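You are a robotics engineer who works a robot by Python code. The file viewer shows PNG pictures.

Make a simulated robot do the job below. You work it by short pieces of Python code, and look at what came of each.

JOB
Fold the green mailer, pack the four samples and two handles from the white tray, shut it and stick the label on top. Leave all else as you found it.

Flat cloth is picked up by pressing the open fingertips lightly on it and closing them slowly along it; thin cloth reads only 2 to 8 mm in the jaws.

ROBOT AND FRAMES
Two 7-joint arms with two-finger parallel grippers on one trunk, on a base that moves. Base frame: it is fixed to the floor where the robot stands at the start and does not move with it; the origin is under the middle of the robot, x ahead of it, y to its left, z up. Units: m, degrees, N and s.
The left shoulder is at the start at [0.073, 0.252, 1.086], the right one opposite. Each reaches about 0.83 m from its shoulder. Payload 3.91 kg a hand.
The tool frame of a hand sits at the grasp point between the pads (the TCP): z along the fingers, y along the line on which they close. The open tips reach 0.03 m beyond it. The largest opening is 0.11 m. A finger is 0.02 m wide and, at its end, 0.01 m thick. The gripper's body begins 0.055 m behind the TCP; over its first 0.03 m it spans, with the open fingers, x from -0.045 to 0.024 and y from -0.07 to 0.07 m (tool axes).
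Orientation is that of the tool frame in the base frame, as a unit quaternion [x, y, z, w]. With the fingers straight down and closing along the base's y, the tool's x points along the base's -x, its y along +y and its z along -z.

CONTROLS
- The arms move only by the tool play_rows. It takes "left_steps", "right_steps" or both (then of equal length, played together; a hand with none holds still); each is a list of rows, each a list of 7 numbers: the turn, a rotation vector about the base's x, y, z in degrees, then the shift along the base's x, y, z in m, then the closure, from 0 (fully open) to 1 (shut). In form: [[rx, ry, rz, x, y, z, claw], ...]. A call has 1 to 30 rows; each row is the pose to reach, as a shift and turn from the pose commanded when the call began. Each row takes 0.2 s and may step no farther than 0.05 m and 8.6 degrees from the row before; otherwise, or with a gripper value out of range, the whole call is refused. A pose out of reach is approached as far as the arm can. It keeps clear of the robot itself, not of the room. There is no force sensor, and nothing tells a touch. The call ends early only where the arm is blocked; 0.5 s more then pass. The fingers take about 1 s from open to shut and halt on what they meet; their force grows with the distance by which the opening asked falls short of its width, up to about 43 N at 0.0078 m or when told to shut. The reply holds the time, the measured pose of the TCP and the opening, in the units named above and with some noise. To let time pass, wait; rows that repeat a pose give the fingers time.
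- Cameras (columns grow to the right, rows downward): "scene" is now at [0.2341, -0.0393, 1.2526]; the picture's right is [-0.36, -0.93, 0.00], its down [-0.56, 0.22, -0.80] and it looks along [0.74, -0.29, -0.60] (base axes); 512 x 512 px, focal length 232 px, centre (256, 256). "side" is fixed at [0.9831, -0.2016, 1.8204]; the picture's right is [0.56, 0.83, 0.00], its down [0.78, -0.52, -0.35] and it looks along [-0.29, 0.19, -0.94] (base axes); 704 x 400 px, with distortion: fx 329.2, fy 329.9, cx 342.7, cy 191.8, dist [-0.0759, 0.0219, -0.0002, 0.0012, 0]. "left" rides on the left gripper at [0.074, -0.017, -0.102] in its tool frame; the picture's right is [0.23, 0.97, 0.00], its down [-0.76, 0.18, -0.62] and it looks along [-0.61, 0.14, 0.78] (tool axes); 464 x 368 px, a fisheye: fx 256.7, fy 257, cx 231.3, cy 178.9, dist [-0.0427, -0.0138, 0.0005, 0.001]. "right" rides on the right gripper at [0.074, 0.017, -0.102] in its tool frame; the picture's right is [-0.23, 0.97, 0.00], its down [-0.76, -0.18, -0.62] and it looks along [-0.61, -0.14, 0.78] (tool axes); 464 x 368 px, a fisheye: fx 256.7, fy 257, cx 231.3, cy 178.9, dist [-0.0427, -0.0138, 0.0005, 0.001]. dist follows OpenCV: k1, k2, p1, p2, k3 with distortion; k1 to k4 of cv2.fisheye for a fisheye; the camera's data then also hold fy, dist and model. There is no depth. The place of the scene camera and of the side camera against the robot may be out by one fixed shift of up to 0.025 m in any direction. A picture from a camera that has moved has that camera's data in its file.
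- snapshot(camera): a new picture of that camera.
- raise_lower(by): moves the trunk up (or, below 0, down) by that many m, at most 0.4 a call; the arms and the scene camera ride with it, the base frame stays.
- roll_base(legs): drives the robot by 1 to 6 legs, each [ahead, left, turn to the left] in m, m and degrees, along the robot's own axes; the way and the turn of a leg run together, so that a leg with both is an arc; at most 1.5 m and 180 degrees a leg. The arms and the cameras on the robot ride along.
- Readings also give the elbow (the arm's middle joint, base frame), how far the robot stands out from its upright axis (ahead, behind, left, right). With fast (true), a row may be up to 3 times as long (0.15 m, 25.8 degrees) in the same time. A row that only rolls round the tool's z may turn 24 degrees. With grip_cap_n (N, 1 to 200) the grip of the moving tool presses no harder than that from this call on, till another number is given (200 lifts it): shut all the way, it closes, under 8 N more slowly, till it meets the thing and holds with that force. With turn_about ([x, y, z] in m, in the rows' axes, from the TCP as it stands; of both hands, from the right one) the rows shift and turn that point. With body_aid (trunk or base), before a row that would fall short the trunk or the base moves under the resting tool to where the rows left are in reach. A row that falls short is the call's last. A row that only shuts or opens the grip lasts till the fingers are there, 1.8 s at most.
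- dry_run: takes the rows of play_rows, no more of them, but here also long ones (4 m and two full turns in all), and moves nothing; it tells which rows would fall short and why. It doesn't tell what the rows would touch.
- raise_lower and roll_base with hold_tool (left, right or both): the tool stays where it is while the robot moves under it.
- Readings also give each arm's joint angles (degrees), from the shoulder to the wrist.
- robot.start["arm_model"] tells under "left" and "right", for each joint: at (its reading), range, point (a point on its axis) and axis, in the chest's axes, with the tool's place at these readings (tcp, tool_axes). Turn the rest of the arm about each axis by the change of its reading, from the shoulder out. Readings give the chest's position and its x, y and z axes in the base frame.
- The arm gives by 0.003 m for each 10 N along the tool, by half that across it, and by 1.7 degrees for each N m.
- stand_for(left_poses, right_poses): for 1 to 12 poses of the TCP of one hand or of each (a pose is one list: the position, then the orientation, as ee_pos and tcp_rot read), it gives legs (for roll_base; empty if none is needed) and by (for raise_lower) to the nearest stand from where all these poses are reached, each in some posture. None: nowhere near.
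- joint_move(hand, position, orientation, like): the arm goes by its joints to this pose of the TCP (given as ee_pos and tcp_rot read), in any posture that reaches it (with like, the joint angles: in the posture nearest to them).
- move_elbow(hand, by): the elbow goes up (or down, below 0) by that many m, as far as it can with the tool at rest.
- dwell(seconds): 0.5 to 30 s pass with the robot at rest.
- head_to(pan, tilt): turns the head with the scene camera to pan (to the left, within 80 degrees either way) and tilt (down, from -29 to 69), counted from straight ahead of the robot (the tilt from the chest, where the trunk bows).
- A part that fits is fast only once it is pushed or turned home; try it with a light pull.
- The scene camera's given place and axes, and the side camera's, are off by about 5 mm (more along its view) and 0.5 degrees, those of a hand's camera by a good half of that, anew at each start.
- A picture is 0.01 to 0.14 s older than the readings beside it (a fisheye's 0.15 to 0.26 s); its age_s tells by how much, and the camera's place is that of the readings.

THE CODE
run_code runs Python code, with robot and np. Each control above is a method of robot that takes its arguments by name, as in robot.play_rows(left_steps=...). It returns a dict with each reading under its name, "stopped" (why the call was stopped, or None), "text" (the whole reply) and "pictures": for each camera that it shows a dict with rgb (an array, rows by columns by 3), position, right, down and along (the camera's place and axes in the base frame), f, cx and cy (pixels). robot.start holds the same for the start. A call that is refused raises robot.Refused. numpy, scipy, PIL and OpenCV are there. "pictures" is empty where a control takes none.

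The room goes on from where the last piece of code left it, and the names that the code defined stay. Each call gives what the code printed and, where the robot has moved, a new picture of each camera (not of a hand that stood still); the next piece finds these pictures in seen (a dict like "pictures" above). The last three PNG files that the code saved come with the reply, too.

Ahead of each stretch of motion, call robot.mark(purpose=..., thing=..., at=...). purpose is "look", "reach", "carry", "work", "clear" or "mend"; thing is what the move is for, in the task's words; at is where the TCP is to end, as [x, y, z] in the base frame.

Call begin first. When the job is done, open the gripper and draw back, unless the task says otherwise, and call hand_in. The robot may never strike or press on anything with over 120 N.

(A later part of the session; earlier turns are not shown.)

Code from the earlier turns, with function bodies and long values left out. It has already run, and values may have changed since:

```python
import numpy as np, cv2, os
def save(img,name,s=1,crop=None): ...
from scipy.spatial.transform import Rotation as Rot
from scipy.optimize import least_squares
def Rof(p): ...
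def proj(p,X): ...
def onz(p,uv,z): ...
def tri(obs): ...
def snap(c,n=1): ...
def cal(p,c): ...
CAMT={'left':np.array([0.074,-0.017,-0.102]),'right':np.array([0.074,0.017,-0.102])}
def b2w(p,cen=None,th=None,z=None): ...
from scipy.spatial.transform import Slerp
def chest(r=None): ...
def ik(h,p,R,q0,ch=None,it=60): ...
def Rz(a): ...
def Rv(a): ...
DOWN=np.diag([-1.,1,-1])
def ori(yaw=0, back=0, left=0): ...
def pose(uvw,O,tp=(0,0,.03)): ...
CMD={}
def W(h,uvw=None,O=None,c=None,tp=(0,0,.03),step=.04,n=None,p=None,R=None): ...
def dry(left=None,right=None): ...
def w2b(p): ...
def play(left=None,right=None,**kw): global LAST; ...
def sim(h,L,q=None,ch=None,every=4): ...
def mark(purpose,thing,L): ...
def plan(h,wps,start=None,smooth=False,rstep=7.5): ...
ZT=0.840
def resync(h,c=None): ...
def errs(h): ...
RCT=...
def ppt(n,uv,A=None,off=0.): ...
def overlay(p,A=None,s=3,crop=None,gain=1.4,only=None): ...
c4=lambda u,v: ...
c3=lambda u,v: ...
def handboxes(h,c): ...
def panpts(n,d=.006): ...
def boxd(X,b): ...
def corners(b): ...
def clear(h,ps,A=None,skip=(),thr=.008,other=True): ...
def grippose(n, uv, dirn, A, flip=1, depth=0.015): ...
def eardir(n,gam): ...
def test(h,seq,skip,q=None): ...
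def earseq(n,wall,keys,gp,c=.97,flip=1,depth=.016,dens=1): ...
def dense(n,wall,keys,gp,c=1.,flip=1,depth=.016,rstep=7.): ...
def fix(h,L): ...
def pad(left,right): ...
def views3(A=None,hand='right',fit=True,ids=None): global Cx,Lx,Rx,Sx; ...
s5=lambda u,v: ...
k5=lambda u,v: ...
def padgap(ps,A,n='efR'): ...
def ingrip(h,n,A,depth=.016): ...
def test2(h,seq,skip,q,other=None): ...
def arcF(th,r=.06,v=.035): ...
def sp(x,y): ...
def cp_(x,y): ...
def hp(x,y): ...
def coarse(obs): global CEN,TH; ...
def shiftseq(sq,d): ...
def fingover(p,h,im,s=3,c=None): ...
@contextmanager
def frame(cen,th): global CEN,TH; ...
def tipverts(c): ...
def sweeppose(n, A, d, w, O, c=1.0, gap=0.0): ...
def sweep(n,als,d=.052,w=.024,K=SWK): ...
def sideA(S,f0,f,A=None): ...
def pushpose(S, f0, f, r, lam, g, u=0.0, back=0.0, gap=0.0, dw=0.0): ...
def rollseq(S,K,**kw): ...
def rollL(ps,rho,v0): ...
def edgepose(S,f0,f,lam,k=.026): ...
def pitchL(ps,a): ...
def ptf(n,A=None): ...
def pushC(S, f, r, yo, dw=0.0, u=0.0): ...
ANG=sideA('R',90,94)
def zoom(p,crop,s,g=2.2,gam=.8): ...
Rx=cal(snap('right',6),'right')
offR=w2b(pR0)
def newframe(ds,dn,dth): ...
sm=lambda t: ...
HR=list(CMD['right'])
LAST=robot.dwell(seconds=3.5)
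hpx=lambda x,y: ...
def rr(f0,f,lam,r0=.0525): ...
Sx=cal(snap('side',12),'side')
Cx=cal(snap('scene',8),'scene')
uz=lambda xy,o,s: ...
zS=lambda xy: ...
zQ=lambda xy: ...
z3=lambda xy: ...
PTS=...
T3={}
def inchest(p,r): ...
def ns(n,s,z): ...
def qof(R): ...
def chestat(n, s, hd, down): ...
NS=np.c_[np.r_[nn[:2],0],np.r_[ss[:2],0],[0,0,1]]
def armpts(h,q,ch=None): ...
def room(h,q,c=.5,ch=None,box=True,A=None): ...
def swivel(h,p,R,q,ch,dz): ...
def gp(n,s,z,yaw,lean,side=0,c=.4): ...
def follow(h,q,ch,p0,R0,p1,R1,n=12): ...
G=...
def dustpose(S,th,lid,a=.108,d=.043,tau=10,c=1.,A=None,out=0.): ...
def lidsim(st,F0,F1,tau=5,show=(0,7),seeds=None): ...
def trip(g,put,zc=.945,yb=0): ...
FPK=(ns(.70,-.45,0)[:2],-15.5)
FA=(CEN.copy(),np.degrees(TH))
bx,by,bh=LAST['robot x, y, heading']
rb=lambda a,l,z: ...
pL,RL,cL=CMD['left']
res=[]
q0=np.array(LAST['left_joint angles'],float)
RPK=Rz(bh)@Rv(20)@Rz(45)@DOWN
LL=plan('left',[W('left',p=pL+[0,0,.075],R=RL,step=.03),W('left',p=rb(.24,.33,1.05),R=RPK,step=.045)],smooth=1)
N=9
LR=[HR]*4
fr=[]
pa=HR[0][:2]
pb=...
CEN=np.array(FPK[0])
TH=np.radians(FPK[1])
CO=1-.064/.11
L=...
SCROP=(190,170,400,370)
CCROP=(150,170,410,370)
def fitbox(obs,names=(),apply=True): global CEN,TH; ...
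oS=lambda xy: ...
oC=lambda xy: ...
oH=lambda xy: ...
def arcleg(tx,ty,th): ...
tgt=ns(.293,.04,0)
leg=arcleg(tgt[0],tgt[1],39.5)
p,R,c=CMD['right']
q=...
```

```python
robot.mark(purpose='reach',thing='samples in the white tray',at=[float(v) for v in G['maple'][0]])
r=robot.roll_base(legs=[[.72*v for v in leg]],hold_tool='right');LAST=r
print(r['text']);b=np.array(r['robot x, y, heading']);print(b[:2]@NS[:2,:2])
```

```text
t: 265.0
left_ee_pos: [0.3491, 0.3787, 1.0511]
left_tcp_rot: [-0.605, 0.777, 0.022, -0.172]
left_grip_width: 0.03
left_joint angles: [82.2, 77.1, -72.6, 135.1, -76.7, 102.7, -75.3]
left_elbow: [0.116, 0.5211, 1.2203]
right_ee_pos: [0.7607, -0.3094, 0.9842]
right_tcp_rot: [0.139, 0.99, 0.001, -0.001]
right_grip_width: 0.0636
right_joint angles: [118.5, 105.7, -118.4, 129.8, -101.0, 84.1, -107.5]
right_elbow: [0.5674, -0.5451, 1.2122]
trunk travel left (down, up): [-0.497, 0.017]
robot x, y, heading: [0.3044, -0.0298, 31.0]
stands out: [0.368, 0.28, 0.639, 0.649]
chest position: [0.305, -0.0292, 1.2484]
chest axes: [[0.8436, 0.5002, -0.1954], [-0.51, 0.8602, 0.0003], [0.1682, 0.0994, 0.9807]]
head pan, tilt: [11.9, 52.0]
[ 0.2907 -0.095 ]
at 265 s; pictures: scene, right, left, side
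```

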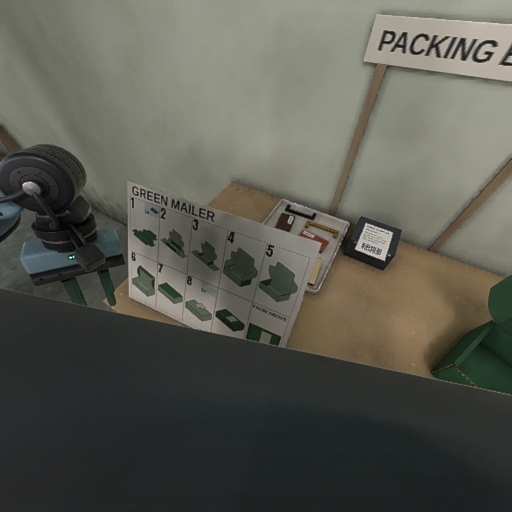

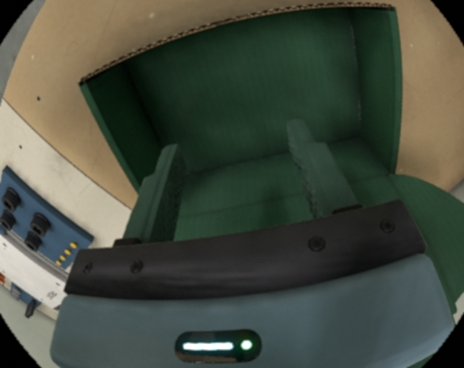

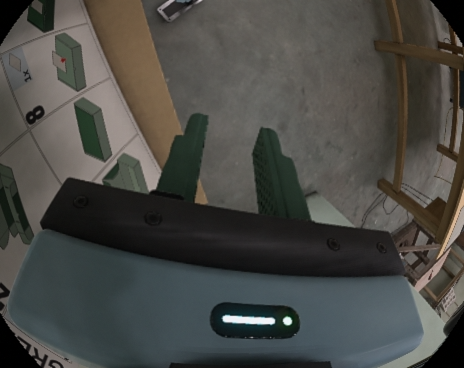

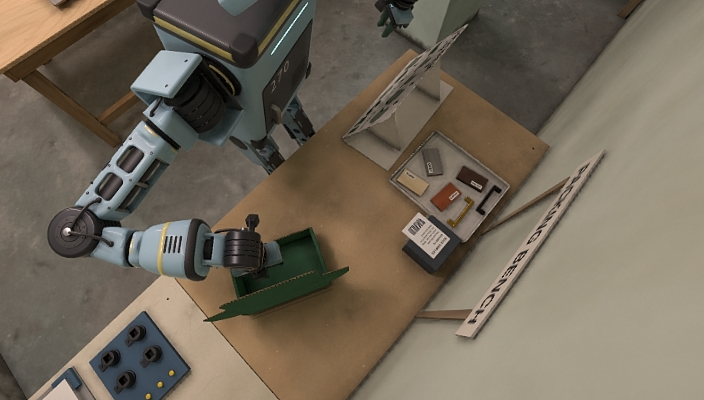

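```python
C5=cal(snap('scene',8),'scene')
save(zoom(C5,(115,175,325,365),6,g=1.9,gam=.9),'a.png')
leg=arcleg(tgt[0],tgt[1],39.5);print(leg)
r=robot.roll_base(legs=[leg],hold_tool='right');LAST=r;print(r['stopped'])
r=robot.raise_lower(by=-.047,hold_tool='right');LAST=r
print(r['text']);b=np.array(r['robot x, y, heading']);print(b[:2]@NS[:2,:2])
cr=CMD['right'][0].copy();resync('right');resync('left');print((CMD['right'][0]-cr).round(4))
Rx=cal(snap('right',2),'right');save(overlay(Rx),'b.png')
```

```text
[0.05433637456389812, 0.12371405902100595, 8.5]
None
t: 269.9
left_ee_pos: [0.2644, 0.5155, 1.0042]
left_tcp_rot: [-0.661, 0.73, 0.011, -0.173]
left_grip_width: 0.03
left_joint angles: [60.9, 76.8, -39.9, 140.5, -77.3, 108.6, -71.9]
left_elbow: [0.0199, 0.628, 1.1415]
right_ee_pos: [0.7605, -0.3072, 0.9847]
right_tcp_rot: [0.138, 0.99, 0.002, -0.001]
right_grip_width: 0.0636
right_joint angles: [116.0, 136.5, -95.0, 118.7, -94.0, 91.1, -142.7]
right_elbow: [0.4601, -0.3938, 1.1696]
trunk travel left (down, up): [-0.451, 0.063]
robot x, y, heading: [0.2802, 0.1061, 39.2]
stands out: [0.368, 0.28, 0.644, 0.676]
chest position: [0.3027, 0.1241, 1.2028]
chest axes: [[0.7288, 0.5916, -0.3447], [-0.6302, 0.7764, 0.0], [0.2676, 0.2172, 0.9387]]
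head pan, tilt: [11.9, 52.0]
[0.2965 0.0429]
[-0.0033 -0.0038 -0.0002]
at 270 s; pictures: scene, left, side, a.png, b.png
```

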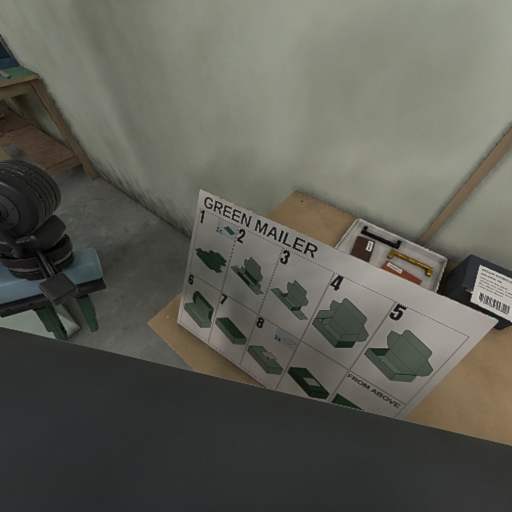

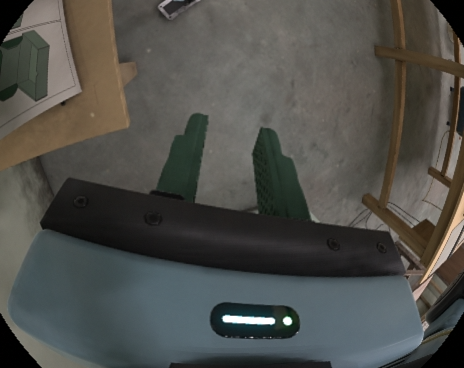

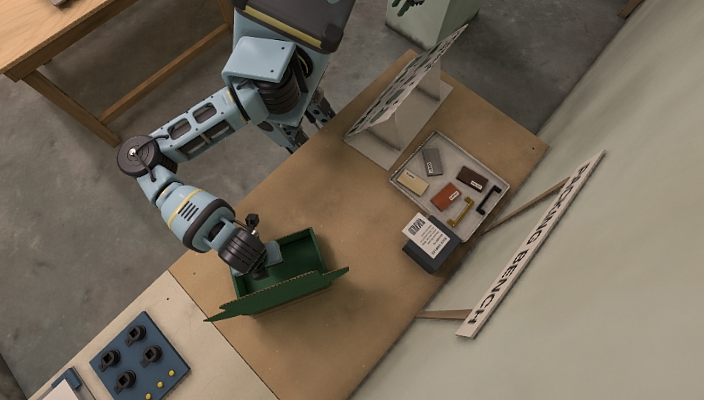

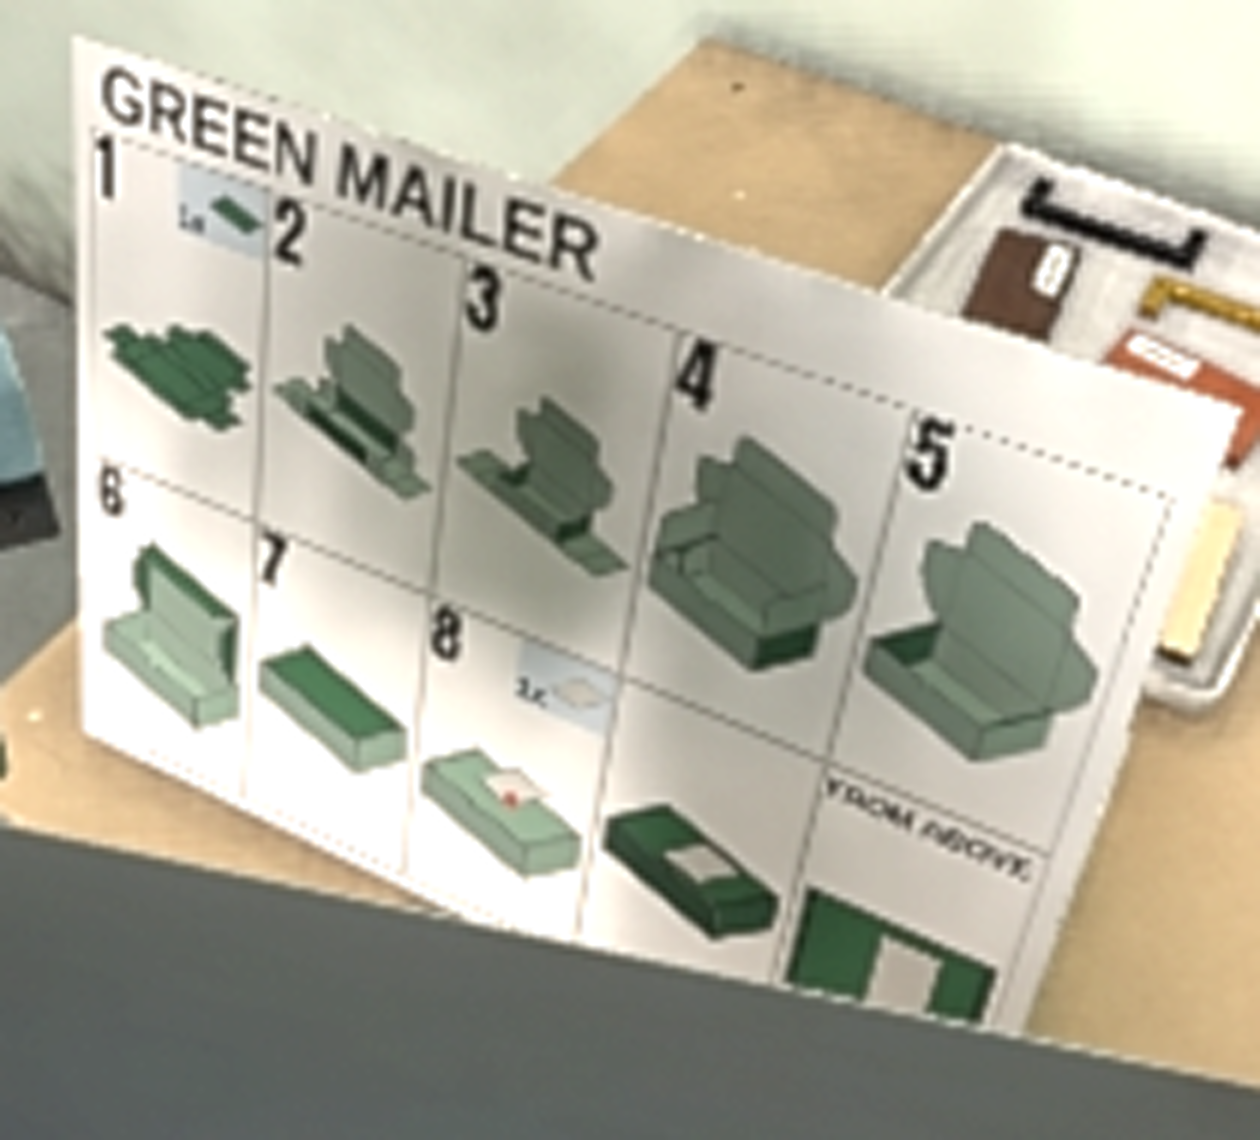

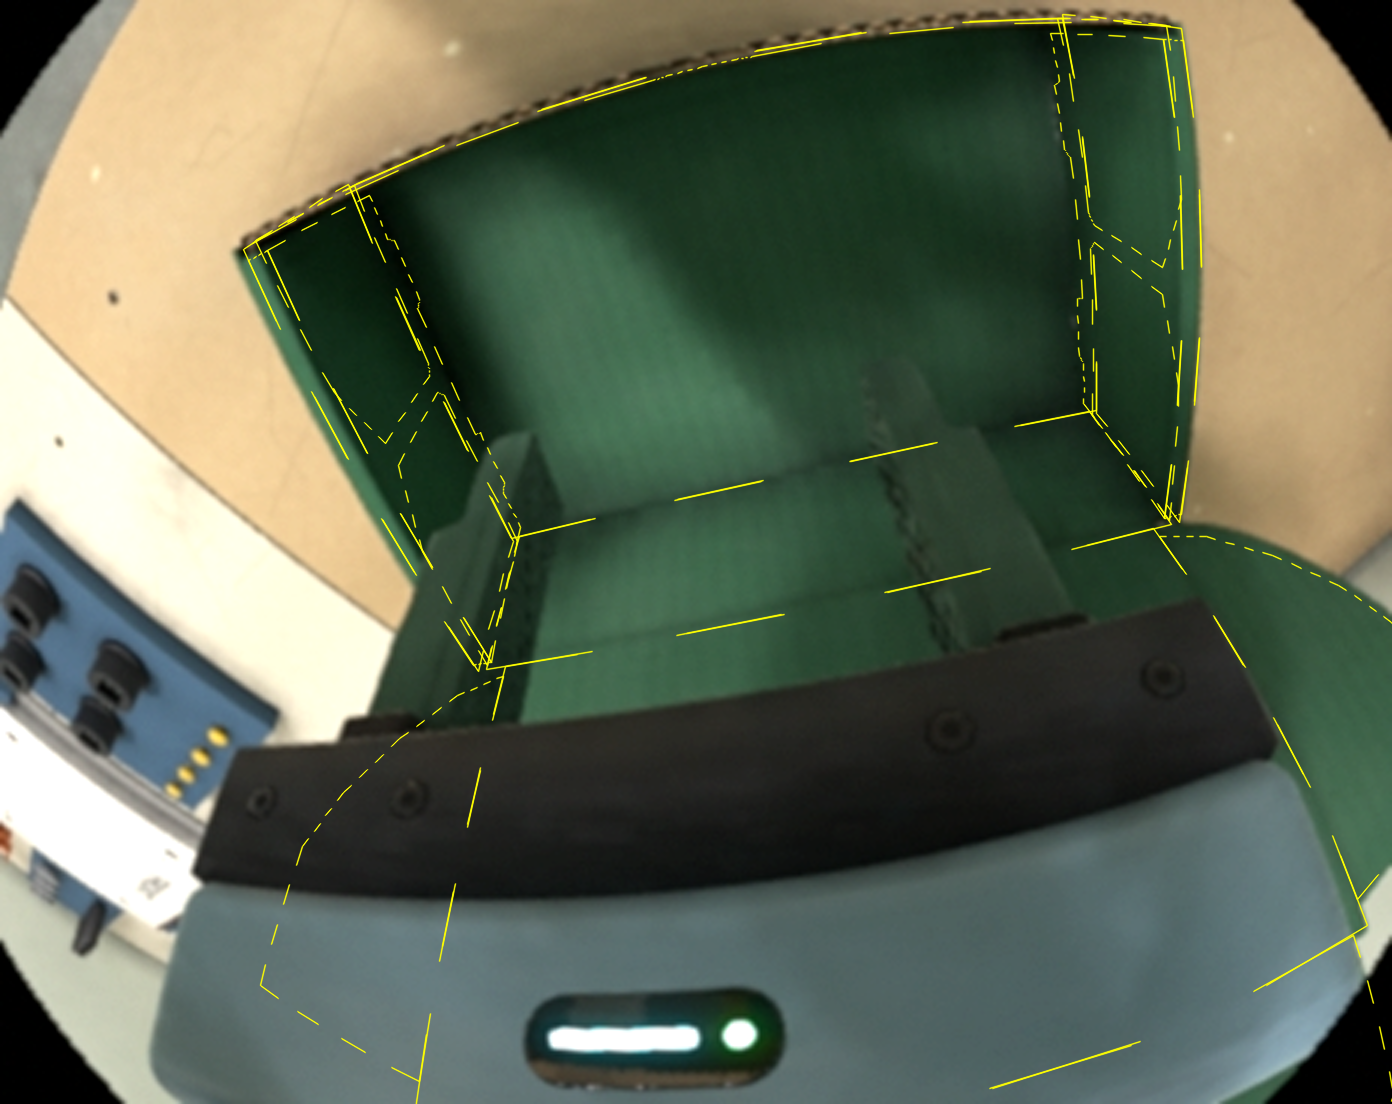

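```python
def wp(t,Rr,h='right',**kw): return W(h,p=np.array(t,float)-Rr@[0,0,.03],R=Rr,**kw)
def tipof(ps): return ps[0]+ps[1]@[0,0,.03]
ZC=.945
def route(g,put,back=False,start=None,c=None,zend=None):
    # waypoints between a grasp in the tray and a place in the box
    R=g[1];Rp=put[1];tg=tipof(g);tp=tipof(put);k=Slerp([0,1],Rot.from_matrix(np.array([R,Rp])))
    n_,s_,_=tg@NS;via=ns(max(.81,.5*(n_+.80)+.0),-.10,ZC);lane=b2w((-.012,.15,ZC-ZT))
    d=np.cumsum([np.linalg.norm(via[:2]-tg[:2]),np.linalg.norm(lane[:2]-via[:2])]);f=d/d[1]
    pts=[([*tg[:2],ZC-.012],R),(via,k(f[0]).as_matrix()),(lane,Rp),([*tp[:2],ZC-.008],Rp)]
    if not back: return plan('right',[wp(t,Rr,step=.035 if i==0 else .046) for i,(t,Rr) in enumerate(pts)]+[wp(tp,Rp,step=.03)],start=start,smooth=1)
    pts=pts[::-1];W_=[wp(t,Rr,step=.035 if i==0 else .046,c=(c if i>=2 else None)) for i,(t,Rr) in enumerate(pts)]
    if start is None and w2b(tipof(CMD['right']))[2]>.09: W_=W_[1:]
    return plan('right',W_+[wp([*tg[:2],zend],R,step=.03)],start=start,smooth=1)
def runsim(L,q,h='right'):
    mn=None;me=0;qs=[]
    for p,R,c in L:
        q,e=ik(h,p,R,q);r=room(h,q,c);mn=r if mn is None else {a:min(mn[a],r[a]) for a in r};me=max(me,e);qs.append(q)
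    return q,round(me,4),mn
PUT={'maple':(-.002,-.066,0),'grey':(-.002,-.066,1),'cherry':(-.002,.066,0),'walnut':(-.002,.066,1),'brass':(-.002,-.012,0),'black':(-.002,.022,0)}
q=np.array(LAST['right_joint angles'],float);st=None;cur=CMD['right']
for k,(u,v,lv) in PUT.items():
    g=G[k];put=[*pose((u,v,.006+.012*lv),ori(0)),g[2]]
    L=route(g,cur,back=True,start=st,c=g[2],zend=tipof(g)[2]);q,e,mn=runsim(L,q);print(k,len(L),q.round(0),e,mn)
    L=route(g,put,start=g);q,e,mn=runsim(L,q);print('   put',len(L),q.round(0),e,mn);st=cur=put
```

```text
maple 15 [ 107.   51. -109.  112. -101.   71.  -96.] 0.0 {'sheet': 0.027, 'wall': 0.192, 'disp': 0.047, 'torso': 0.206, 'lid': 0.038}
   put 20 [ 122.  137. -114.  107. -103.   78. -155.] 0.0 {'sheet': 0.027, 'wall': 0.193, 'disp': 0.055, 'torso': 0.201, 'lid': 0.02}
grey 21 [ 107.   33. -109.   99.  -96.   70.  -44.] 0.0 {'sheet': 0.055, 'wall': 0.176, 'disp': 0.039, 'torso': 0.168, 'lid': 0.021}
   put 21 [ 124.  138. -112.  107. -104.   82. -155.] 0.0 {'sheet': 0.055, 'wall': 0.176, 'disp': 0.039, 'torso': 0.168, 'lid': 0.021}
cherry 21 [ 110.   40. -112.   85.  -88.   68.  -12.] 0.0 {'sheet': 0.125, 'wall': 0.088, 'disp': 0.024, 'torso': 0.182, 'lid': 0.021}
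   put 19 [ 127.  125. -121.  118. -107.   79. -130.] 0.0 {'sheet': 0.125, 'wall': 0.088, 'disp': 0.024, 'torso': 0.183, 'lid': 0.02}
walnut 20 [ 109.   23. -112.   72.  -94.   64. -110.] 0.0001 {'sheet': 0.092, 'wall': 0.091, 'disp': 0.021, 'torso': 0.144, 'lid': 0.021}
   put 20 [ 130.  127. -120.  119. -107.   84. -131.] 0.0 {'sheet': 0.092, 'wall': 0.091, 'disp': 0.021, 'torso': 0.144, 'lid': 0.021}
brass 18 [ 111.   33. -117.   64.  -77.   66.  -35.] 0.0001 {'sheet': 0.137, 'wall': 0.018, 'disp': 0.022, 'torso': 0.166, 'lid': 0.021}
   put 21 [ 136.  138. -118.  112. -111.   88. -148.] 0.0 {'sheet': 0.144, 'wall': 0.018, 'disp': 0.022, 'torso': 0.167, 'lid': 0.021}
black 22 [ 110.   17. -121.   51.  -79.   60.  -30.] 0.0001 {'sheet': 0.082, 'wall': 0.007, 'disp': 0.022, 'torso': 0.131, 'lid': 0.021}
   put 22 [ 142.  137. -121.  115. -114.   93. -143.] 0.0001 {'sheet': 0.094, 'wall': 0.007, 'disp': 0.022, 'torso': 0.131, 'lid': 0.02}
at 270 s; pictures: none, as the robot has not moved
```

```python
def route(g,put,back=False,start=None,c=None,zend=None,low=False):
    R=g[1];Rp=put[1];tg=tipof(g);tp=tipof(put);k=Slerp([0,1],Rot.from_matrix(np.array([R,Rp])))
    n_,s_,_=tg@NS;via=ns(max(.82,.5*(n_+.80)),-.10,.925 if low else ZC+.003);lane=b2w((-.012,.15,ZC-ZT))
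    d=np.cumsum([np.linalg.norm(via[:2]-tg[:2]),np.linalg.norm(lane[:2]-via[:2])]);f=d/d[1]
    top=np.r_[tg[:2],.885 if low else ZC-.012]
    pts=[(top,R),(via,k(f[0]).as_matrix()),(lane,Rp),([*tp[:2],ZC-.008],Rp)]
    if not back: return plan('right',[wp(t,Rr,step=.03 if i==0 else .046) for i,(t,Rr) in enumerate(pts)]+[wp(tp,Rp,step=.03)],start=start,smooth=1)
    pts=pts[::-1];W_=[wp(t,Rr,step=.035 if i==0 else .046,c=(c if i>=2 else None)) for i,(t,Rr) in enumerate(pts)]
    if start is None and w2b(tipof(CMD['right']))[2]>.09: W_=W_[1:]
    if zend<top[2]-.002: W_.append(wp([*tg[:2],zend],R,step=.03))
    return plan('right',W_,start=start,smooth=1)
CO=1-.064/.11
g=gp(.802,.020,.847,6,0,c=CO)
L=route(g,CMD['right'],back=True,c=CO,zend=.885,low=True)
print(len(L),runsim(L,np.array(LAST['right_joint angles'],float)));dry(None,L)
mark('reach','maple sample',L)
play(right=L)
errs('right')
Rx=cal(snap('right',3),'right');HP={'maple':Rx}
def ovitems(p,s=3,crop=None,gain=1.3):
    im=np.clip(p['rgb']*gain,0,255).astype(np.uint8);x0=y0=0
    if crop: x0,y0,x1,y1=crop;im=im[y0:y1,x0:x1]
    im=cv2.resize(im,None,fx=s,fy=s,interpolation=cv2.INTER_CUBIC)
    for k,X in T3.items():
        for uv,x in zip((proj(p,X)-[x0,y0]+.5)*s-.5,X):
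            if (x-p['position'])@np.array(p['along'])>.01 and np.abs(uv).max()<4e3: cv2.drawMarker(im,tuple(map(int,uv.round())),(0,255,255),cv2.MARKER_CROSS,12,1)
    return im
save(ovitems(Rx),'a.png')
```

```text
12 (array([ 111.1806,   51.2586, -107.5596,  112.8172,  -96.0591,   74.3301,  -97.1354]), np.float64(0.0), {'sheet': 0.052, 'wall': 0.183, 'disp': 0.039, 'torso': 0.207, 'lid': 0.038})
dry 12 rows: every row is in reach
t 272.9 stopped None {"right joints allow a turn about the tool's z of": [270.0, -70.0]}
left tip(box) [-0.6987  0.6515  0.136 ] err mm [ 0.1 -2.1  0.2] deg [0. 0. 0.] grip 0.03 q [ 61  77 -40 140 -77 109 -72] elbow [0.02 0.63 1.14]
right tip(box) [-0.116   0.4681  0.0454] err mm [-0.2 -4.   0.4] deg [-0.2 -0.2 -0.2] grip 0.0636 q [ 110   52 -106  113  -97   75  -97] elbow [ 0.81 -0.1   1.19]
right err mm [[-0.2, -4.0, 0.4], [1.5, -3.4, -0.1], [-1.0, -1.3, -1.1]] [ 0.1 -2.9 -0.3] deg [[-0.2, -0.2, -0.2], [-0.2, -0.2, 0.0], [-0.1, -0.1, 0.1]]
at 273 s; pictures: scene, right, side, a.png
```

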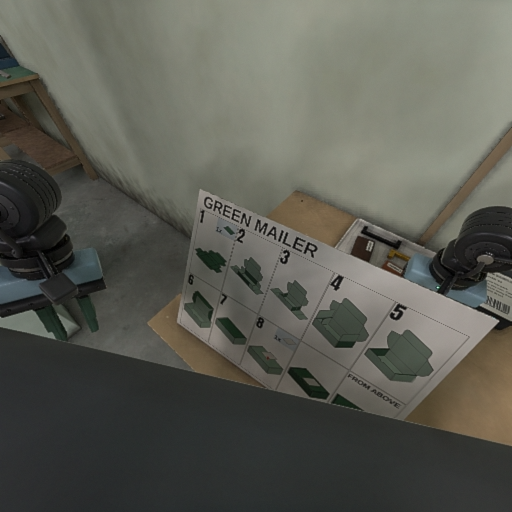

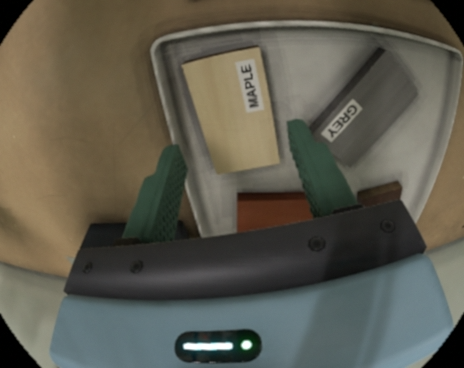

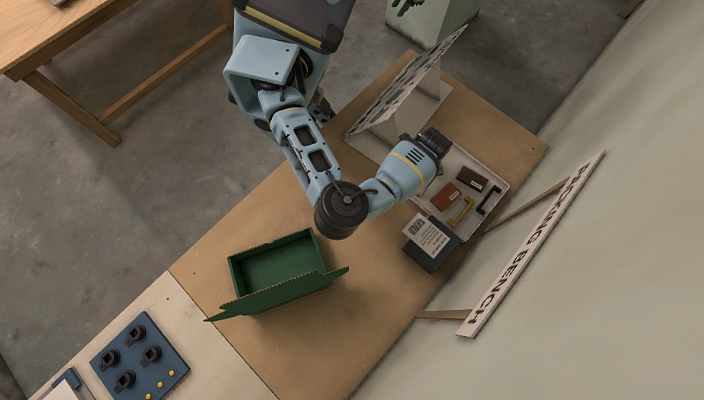

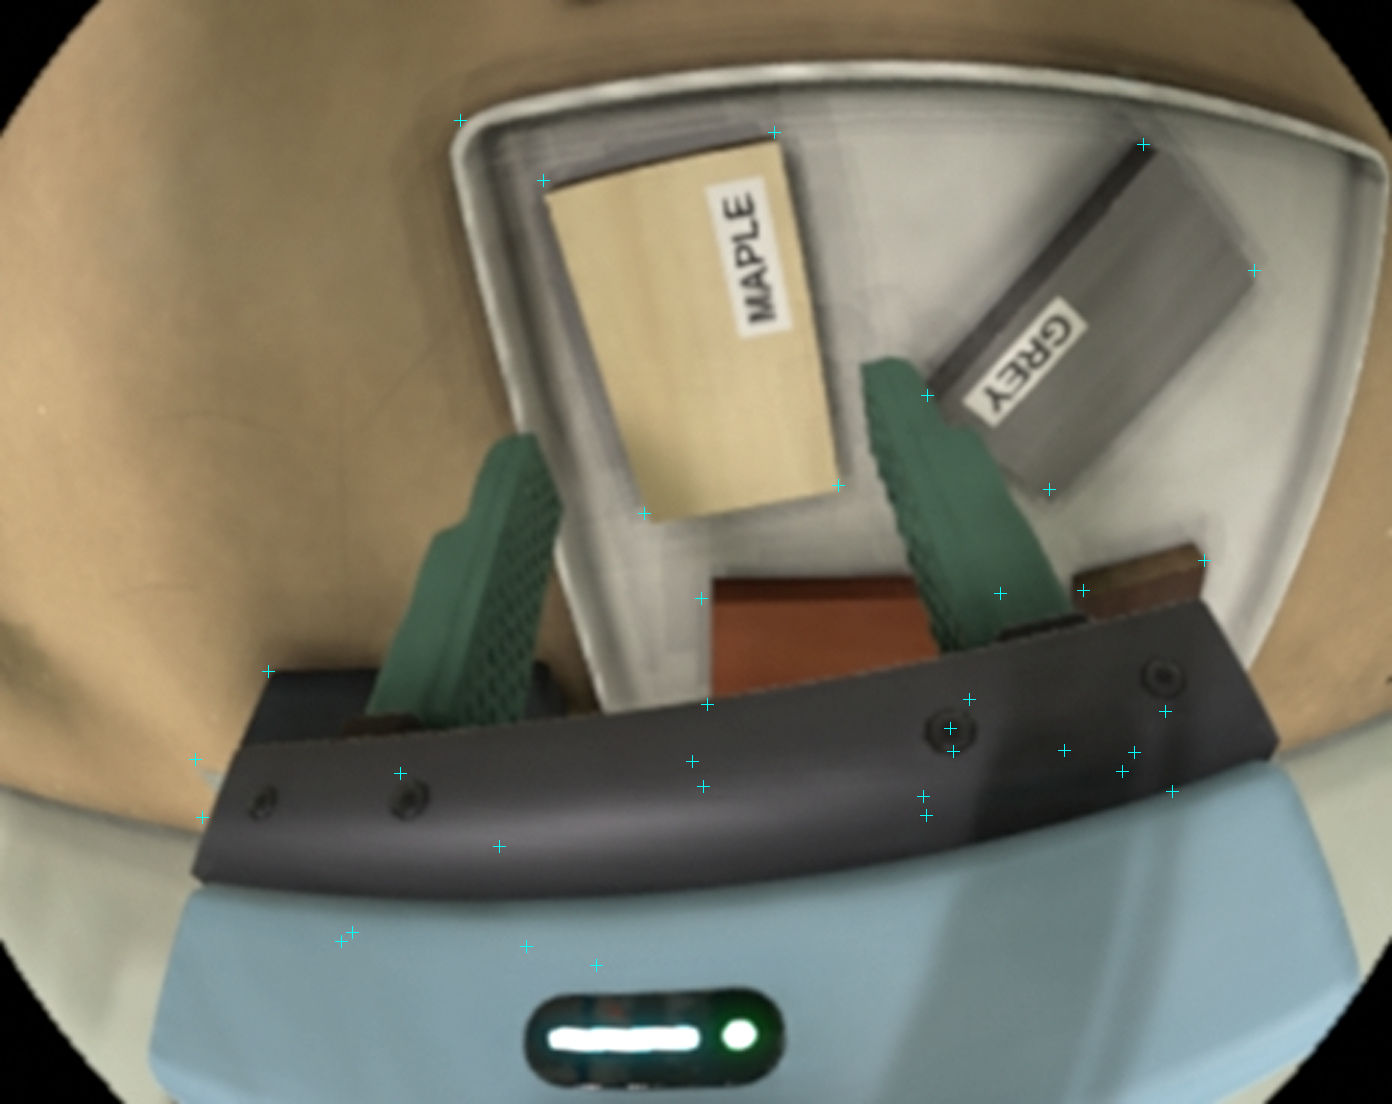

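```python
def rel(p,h='right'):
    # the picture's camera put on the commanded pose, so that what is seen is in commanded coordinates
    q=dict(p);R=Rof(p)@RCT[h].T;raw=robot.snapshot(camera=h)['pictures'][h];Rr=Rof(raw)@RCT[h].T
    q['position']=np.array(p['position'])-(np.array(raw['position'])-Rr@CAMT[h])+CMD[h][0];return q
Rr_=rel(Rx);print((np.array(Rr_['position'])-Rx['position']).round(4))
hm=[(780,141),(841,491),(648,522),(544,197)];hg=[(1258,274),(1052,500),None,(1160,147)]
for px,o in zip(hm,PTS['maple']):
    X,res=tri([(Rx,oH(px)),zS(o[0]),zQ(o[1]),z3(o[2])]);print((X@NS).round(4),res)
for z in(.853,.855,.857):
    X=np.array([onz(Rr_,oH(px),z)[0] for px in hm]);print(z,np.linalg.norm(np.diff(np.vstack([X,X[:1]]),axis=0),axis=1).round(4),(X.mean(0)@NS).round(4))
X=np.array([onz(Rr_,oH(px),.855)[0] for px in hm])@NS;print(X.round(4),np.degrees(np.arctan2(*(X[1]+X[2]-X[0]-X[3])[1::-1])))
print('grey',[(onz(Rr_,oH(px),.855)[0]@NS).round(4) for px in hg if px],(onz(Rr_,oH((940,405)),.855)[0]@NS).round(4))
# thickness: cherry's near face, top and bottom edge
t=onz(Rr_,oH((800,600)),.855)[0];
for z in(.843,.845,.847): print('cherry bottom',z,((onz(Rr_,oH((800,577)),z)[0]-t)@NS).round(4))
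print('rim top',[(onz(Rr_,oH(px),.857)[0]@NS).round(3) for px in[(520,410),(560,565)]],'floor edge',[(onz(Rr_,oH(px),.843)[0]@NS).round(3) for px in[(567,400),(610,560)]])
print((tipof(CMD['right'])@NS).round(4))
```

```text
[-0.0006  0.0034  0.0001]
[0.7489 0.0389 0.8542] [0.0014, 0.002, 0.0014, 0.0006]
[0.8372 0.0476 0.8571] [0.0013, 0.001, 0.0013, 0.0008]
[ 0.8398 -0.0022  0.8579] [0.0018, 0.0015, 0.0009, 0.0017]
[ 0.7531 -0.0105  0.8552] [0.0026, 0.0025, 0.0012, 0.0016]
0.853 [0.0917 0.0516 0.0899 0.0514] [0.7987 0.0219 0.853 ]
0.855 [0.0906 0.051  0.0888 0.0508] [0.7977 0.022  0.855 ]
0.857 [0.0895 0.0504 0.0877 0.0502] [0.7968 0.0221 0.857 ]
[[ 0.7503  0.0428  0.855 ]
 [ 0.8404  0.0519  0.855 ]
 [ 0.8443  0.0011  0.855 ]
 [ 0.7559 -0.0077  0.855 ]] 5.741182969672738
grey [array([0.7806, 0.1729, 0.855 ]), array([0.85  , 0.1132, 0.855 ]), array([0.7492, 0.1346, 0.855 ])] [0.8173 0.0774 0.855 ]
cherry bottom 0.843 [ 0.0019  0.0012 -0.012 ]
cherry bottom 0.845 [ 0.0001  0.001  -0.01  ]
cherry bottom 0.847 [-0.0017  0.0009 -0.008 ]
rim top [array([ 0.806, -0.024,  0.857]), array([ 0.854, -0.025,  0.857])] floor edge [array([ 0.812, -0.015,  0.843]), array([ 0.866, -0.014,  0.843])]
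[0.802 0.02  0.885]
at 273 s; pictures: none, as the robot has not moved
```

```python
dfix=np.array(Rx['position'])-np.array(Rr_['position']);dfix[2]=0
CMD['right'][0]=CMD['right'][0]+dfix;dn_,ds_,_=dfix@NS;print(dn_,ds_)
cg=1-.058/.11;CS=1-.038/.11
g=gp(.803+dn_,.0243+ds_,.8475,5.8,0,c=cg)
L=plan('right',[wp(tipof(g)+[0,0,.018],g[1],c=cg,n=1),wp(tipof(g),g[1],n=2)])
mark('reach','maple sample',L)
play(right=L+[[g[0],g[1],CS]])
assert .044<LAST['right_grip_width']<.053
def carry(name,g,u,v,w,low=False,yaw=0):
    put=[*pose((u,v,w),ori(yaw)),CMD['right'][2]]
    L=route(g,put,low=low);q,e,mn=runsim(L,np.array(LAST['right_joint angles'],float));print(len(L),q.round(0),e,mn)
    assert e<.002 and mn['sheet']>.035
    mark('carry',name,L);play(right=L);errs('right');return put
put=carry('maple sample',g,-.002,-.066,.0062,low=True)
Rx=cal(snap('right',2),'right');save(overlay(Rx),'a.png')
```

```text
-0.00016932917196076338 -0.0034793645294042977
t 275.0 stopped None {"right joints allow a turn about the tool's z of": [270.0, -70.0]}
left tip(box) [-0.6985  0.6538  0.136 ] err mm [0.2 0.2 0.2] deg [0. 0. 0.] grip 0.03 q [ 61  77 -40 140 -77 109 -72] elbow [0.02 0.63 1.14]
right tip(box) [-0.119   0.4747  0.0067] err mm [-3.6  1.5 -0.8] deg [-0.2 -0.1  0.2] grip 0.0488 q [ 106   50 -107  110 -100   72  -96] elbow [ 0.81 -0.09  1.17]
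19 [ 121.  137. -113.  107. -102.   77. -154.] 0.0 {'sheet': 0.052, 'wall': 0.183, 'disp': 0.04, 'torso': 0.201, 'lid': 0.02}
t 279.2 stopped None {"right joints allow a turn about the tool's z of": [330.0, -20.0]}
left tip(box) [-0.6982  0.6537  0.1359] err mm [0.6 0.1 0.1] deg [0. 0. 0.] grip 0.03 q [ 62  77 -40 141 -76 109 -72] elbow [0.02 0.63 1.14]
right tip(box) [-0.0034 -0.0641  0.0068] err mm [-1.4  1.9  0.6] deg [-0.   0.1 -0. ] grip 0.0488 q [ 117  136 -113  108 -100   74 -153] elbow [ 0.47 -0.39  1.16]
right err mm [[-1.4, 1.9, 0.6], [-0.7, 3.1, 0.6], [-1.6, 1.7, 0.5]] [-1.2  2.2  0.5] deg [[-0.0, 0.1, -0.0], [-0.1, 0.0, -0.0], [0.0, 0.0, -0.0]]
at 279 s; pictures: scene, right, side, a.png
```

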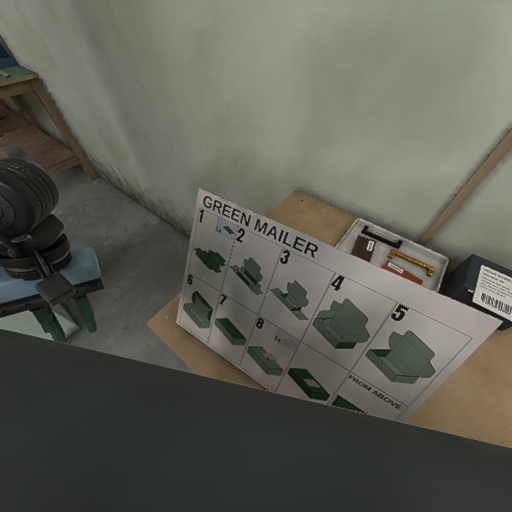

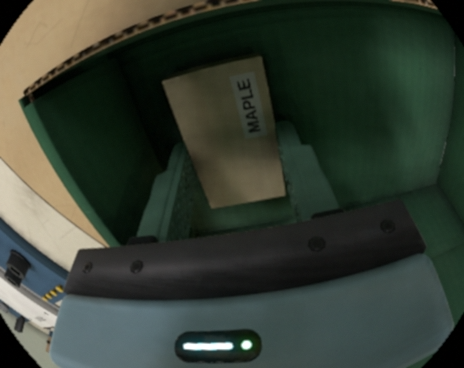

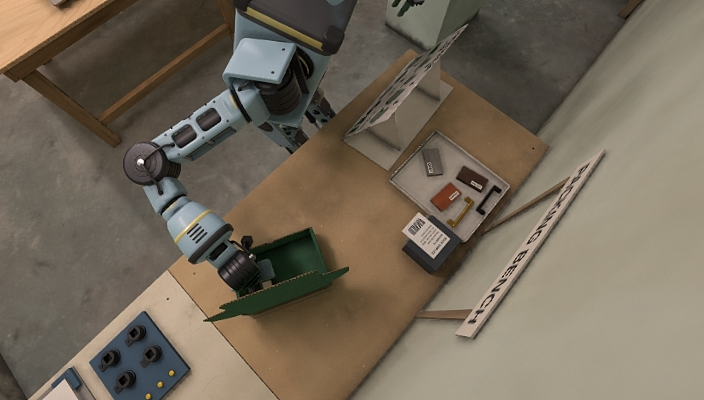

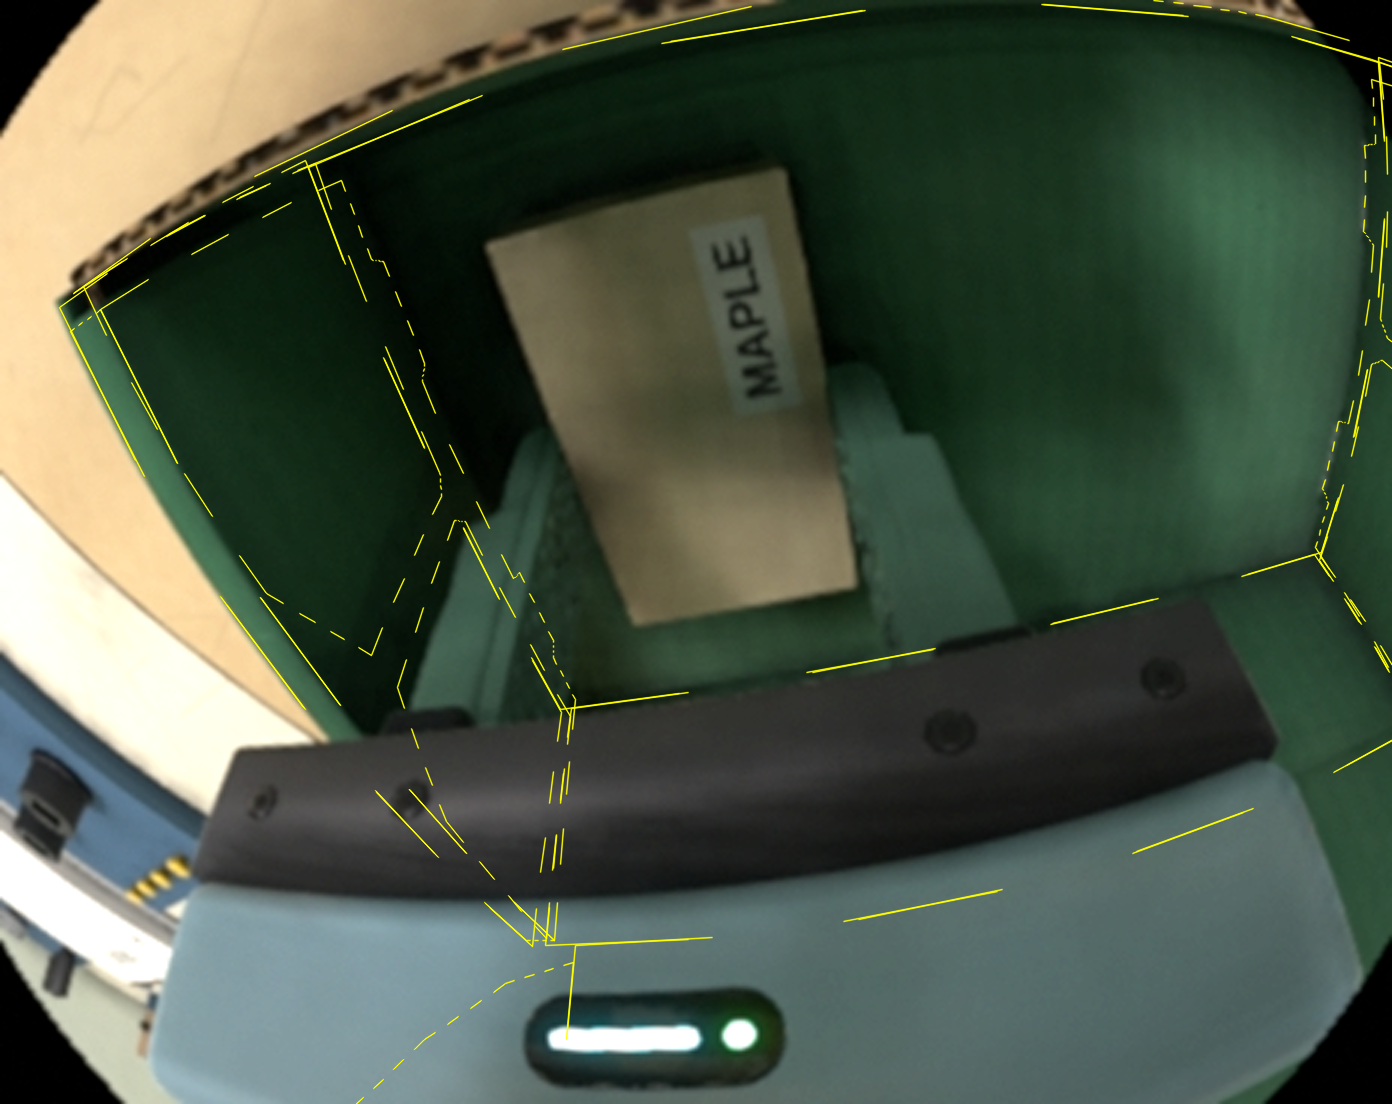

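```python
CMD['right'][0]=CMD['right'][0]-.45*dfix
def fetch(name,g,cs,lo,hi,copen,low=False,zend=None):
    p,R,c=CMD['right'];st=[p,R,copen]
    L=route(g,st,back=True,start=st,c=g[2],zend=tipof(g)[2] if zend is None else zend,low=low)
    q,e,mn=runsim(L,np.array(LAST['right_joint angles'],float));print(len(L),q.round(0),e,mn)
    assert e<.002 and mn['sheet']>.035
    mark('clear','the piece just packed',[st]);play(right=[st])
    mark('reach',name,L)
    if zend is not None: play(right=L);return
    play(right=L+[[g[0],g[1],cs]])
    assert lo<LAST['right_grip_width']<hi
C68=1-.068/.11;C62=1-.062/.11
g=gp(.7993+.002,.122-.0017,.8475,-40.4,0,c=C68)
fetch('grey sample',g,CS,.044,.053,C62)
put=carry('grey sample',g,-.002,-.066,.0162)
Rx=cal(snap('right',2),'right');save(overlay(Rx),'a.png')
```

```text
21 [ 104.   34. -102.   98.  -98.   75.  -47.] 0.0 {'sheet': 0.063, 'wall': 0.167, 'disp': 0.035, 'torso': 0.171, 'lid': 0.021}
t 279.8 stopped None {"right joints allow a turn about the tool's z of": [330.0, -20.0]}
left tip(box) [-0.6985  0.6537  0.136 ] err mm [0.3 0.1 0.2] deg [0. 0. 0.] grip 0.03 q [ 62  77 -40 141 -76 109 -72] elbow [0.02 0.63 1.14]
right tip(box) [-0.0036 -0.0642  0.0072] err mm [-1.   0.3  1. ] deg [ 0.  0. -0.] grip 0.0628 q [ 117  136 -113  108 -100   74 -153] elbow [ 0.47 -0.39  1.16]
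t 284.9 stopped None {"right joints allow a turn about the tool's z of": [220.0, -120.0]}
left tip(box) [-0.6985  0.6538  0.1359] err mm [0.2 0.2 0.1] deg [0. 0. 0.] grip 0.03 q [ 61  77 -40 141 -77 109 -72] elbow [0.02 0.63 1.14]
right tip(box) [-0.1597  0.5642  0.0101] err mm [1.3 2.4 2.6] deg [ 0.1 -0.1 -0. ] grip 0.0489 q [ 104   34 -102   98  -98   75  -48] elbow [ 0.8  -0.    1.15]
21 [ 117.  136. -111.  108. -100.   76. -154.] 0.0 {'sheet': 0.064, 'wall': 0.167, 'disp': 0.04, 'torso': 0.171, 'lid': 0.021}
t 289.6 stopped None {"right joints allow a turn about the tool's z of": [330.0, -20.0]}
left tip(box) [-0.7004  0.6527  0.1362] err mm [-1.6 -0.9  0.4] deg [0. 0. 0.] grip 0.03 q [ 62  77 -40 141 -76 109 -72] elbow [0.02 0.63 1.14]
right tip(box) [-0.0004 -0.0635  0.0203] err mm [1.7 2.6 4.1] deg [-0.1  0.2 -0.3] grip 0.0489 q [ 116  136 -110  108  -99   76 -153] elbow [ 0.47 -0.39  1.16]
right err mm [[1.7, 2.6, 4.1], [3.0, 3.4, 3.4], [2.3, 3.1, 4.6]] [2.3 3.  4. ] deg [[-0.1, 0.2, -0.3], [-0.3, 0.0, -0.2], [-0.2, 0.2, -0.3]]
at 290 s; pictures: scene, right, side, a.png
```

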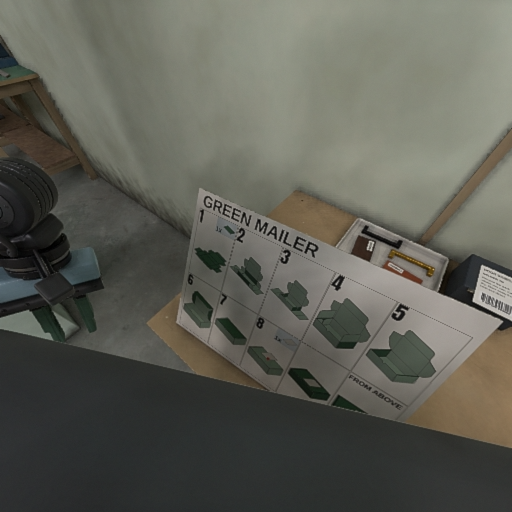

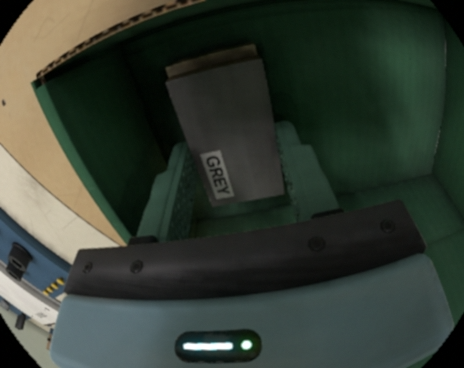

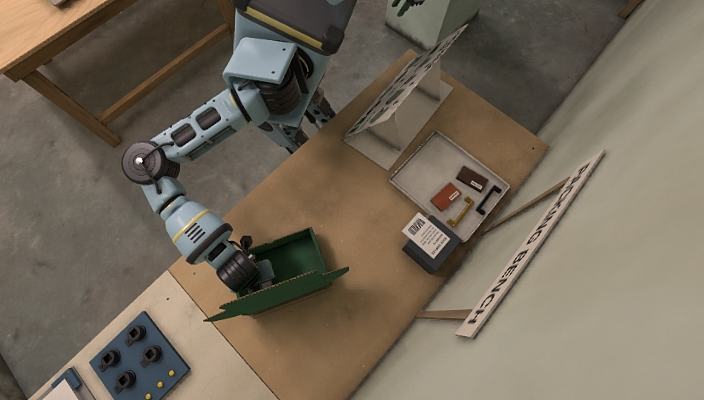

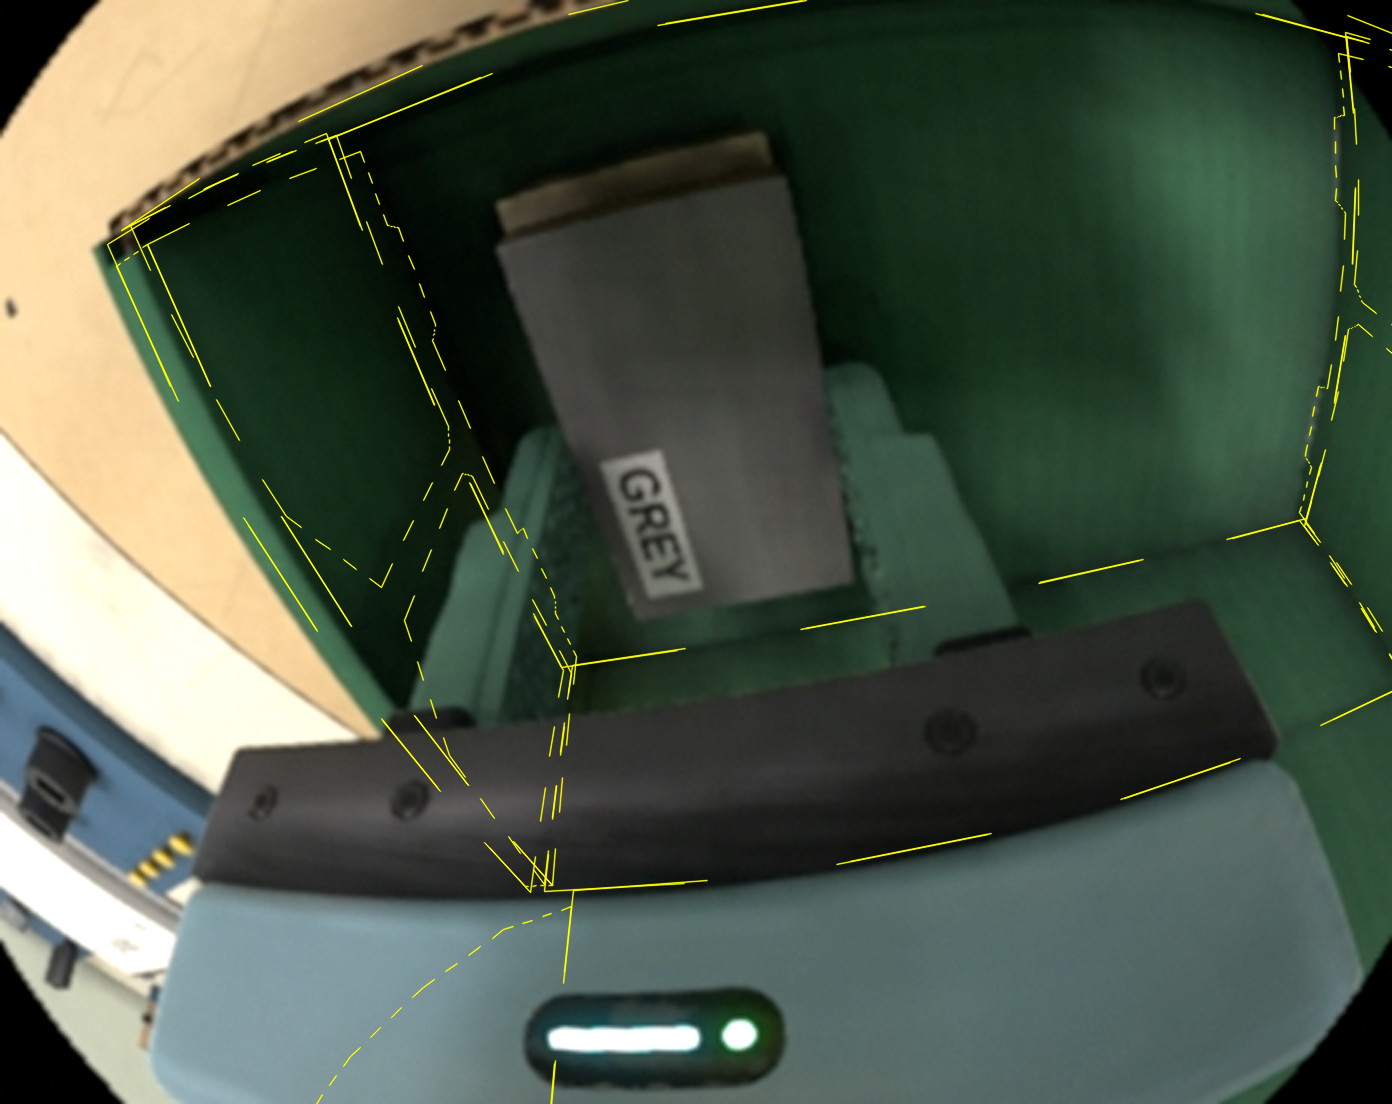

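```python
print([(onz(Rr_,oH(px),.855)[0]@NS).round(4) for px in[(712,603),(920,598),(1078,597),(1207,562)]])
g=gp(.900,.052,.8470,-95.5,0,c=C68)
fetch('cherry sample',g,CS,.044,.053,C62)
HP['cherry']=cal(snap('right',2),'right');save(ovitems(HP['cherry']),'b.png')
put=carry('cherry sample',g,.002,.066,.0068)
Rx=cal(snap('right',2),'right');save(overlay(Rx),'a.png')
```

```text
[array([0.8753, 0.0146, 0.855 ]), array([0.8817, 0.0757, 0.855 ]), array([0.8898, 0.1302, 0.855 ]), array([0.8824, 0.1814, 0.855 ])]
21 [ 104.   41. -101.   86.  -94.   74.  -13.] 0.0 {'sheet': 0.124, 'wall': 0.088, 'disp': 0.026, 'torso': 0.187, 'lid': 0.021}
t 290.1 stopped None {"right joints allow a turn about the tool's z of": [330.0, -20.0]}
left tip(box) [-0.6987  0.6516  0.1361] err mm [ 0.  -1.9  0.3] deg [0. 0. 0.] grip 0.03 q [ 62  77 -39 141 -76 109 -72] elbow [0.02 0.63 1.13]
right tip(box) [ 0.0007 -0.0629  0.0157] err mm [ 2.9  3.2 -0.5] deg [-0.1  0.2 -0.3] grip 0.0628 q [ 116  135 -111  108  -99   75 -153] elbow [ 0.47 -0.39  1.16]
t 295.2 stopped None {"right joints allow a turn about the tool's z of": [180.0, -160.0]}
left tip(box) [-0.699   0.6517  0.136 ] err mm [-0.2 -1.9  0.2] deg [0. 0. 0.] grip 0.03 q [ 60  76 -38 141 -77 109 -72] elbow [0.02 0.63 1.14]
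right tip(box) [-0.0436  0.5469  0.0081] err mm [-1.1  2.4  1.1] deg [0.1 0.2 0.1] grip 0.0491 q [ 104   41 -102   85  -94   74  -13] elbow [ 0.81 -0.04  1.16]
19 [ 115.  121. -116.  118. -103.   72. -128.] 0.0 {'sheet': 0.124, 'wall': 0.088, 'disp': 0.026, 'torso': 0.188, 'lid': 0.016}
t 299.4 stopped None {"right joints allow a turn about the tool's z of": [320.0, -40.0]}
left tip(box) [-0.6988  0.6517  0.1359] err mm [ 0.  -1.8  0.1] deg [-0.1  0.1  0. ] grip 0.03 q [ 59  76 -38 140 -77 109 -72] elbow [0.02 0.63 1.13]
right tip(box) [0.0014 0.069  0.008 ] err mm [-0.5  3.   1.2] deg [ 0.1  0.1 -0.4] grip 0.049 q [ 114  121 -116  118 -102   71 -127] elbow [ 0.55 -0.38  1.17]
right err mm [[-0.5, 3.0, 1.2], [-0.9, 3.1, 0.2], [-0.4, 2.9, 0.1]] [-0.6  3.   0.5] deg [[0.1, 0.1, -0.4], [-0.0, 0.0, -0.3], [0.1, 0.1, -0.2]]
at 299 s; pictures: scene, right, side, b.png, a.png
```

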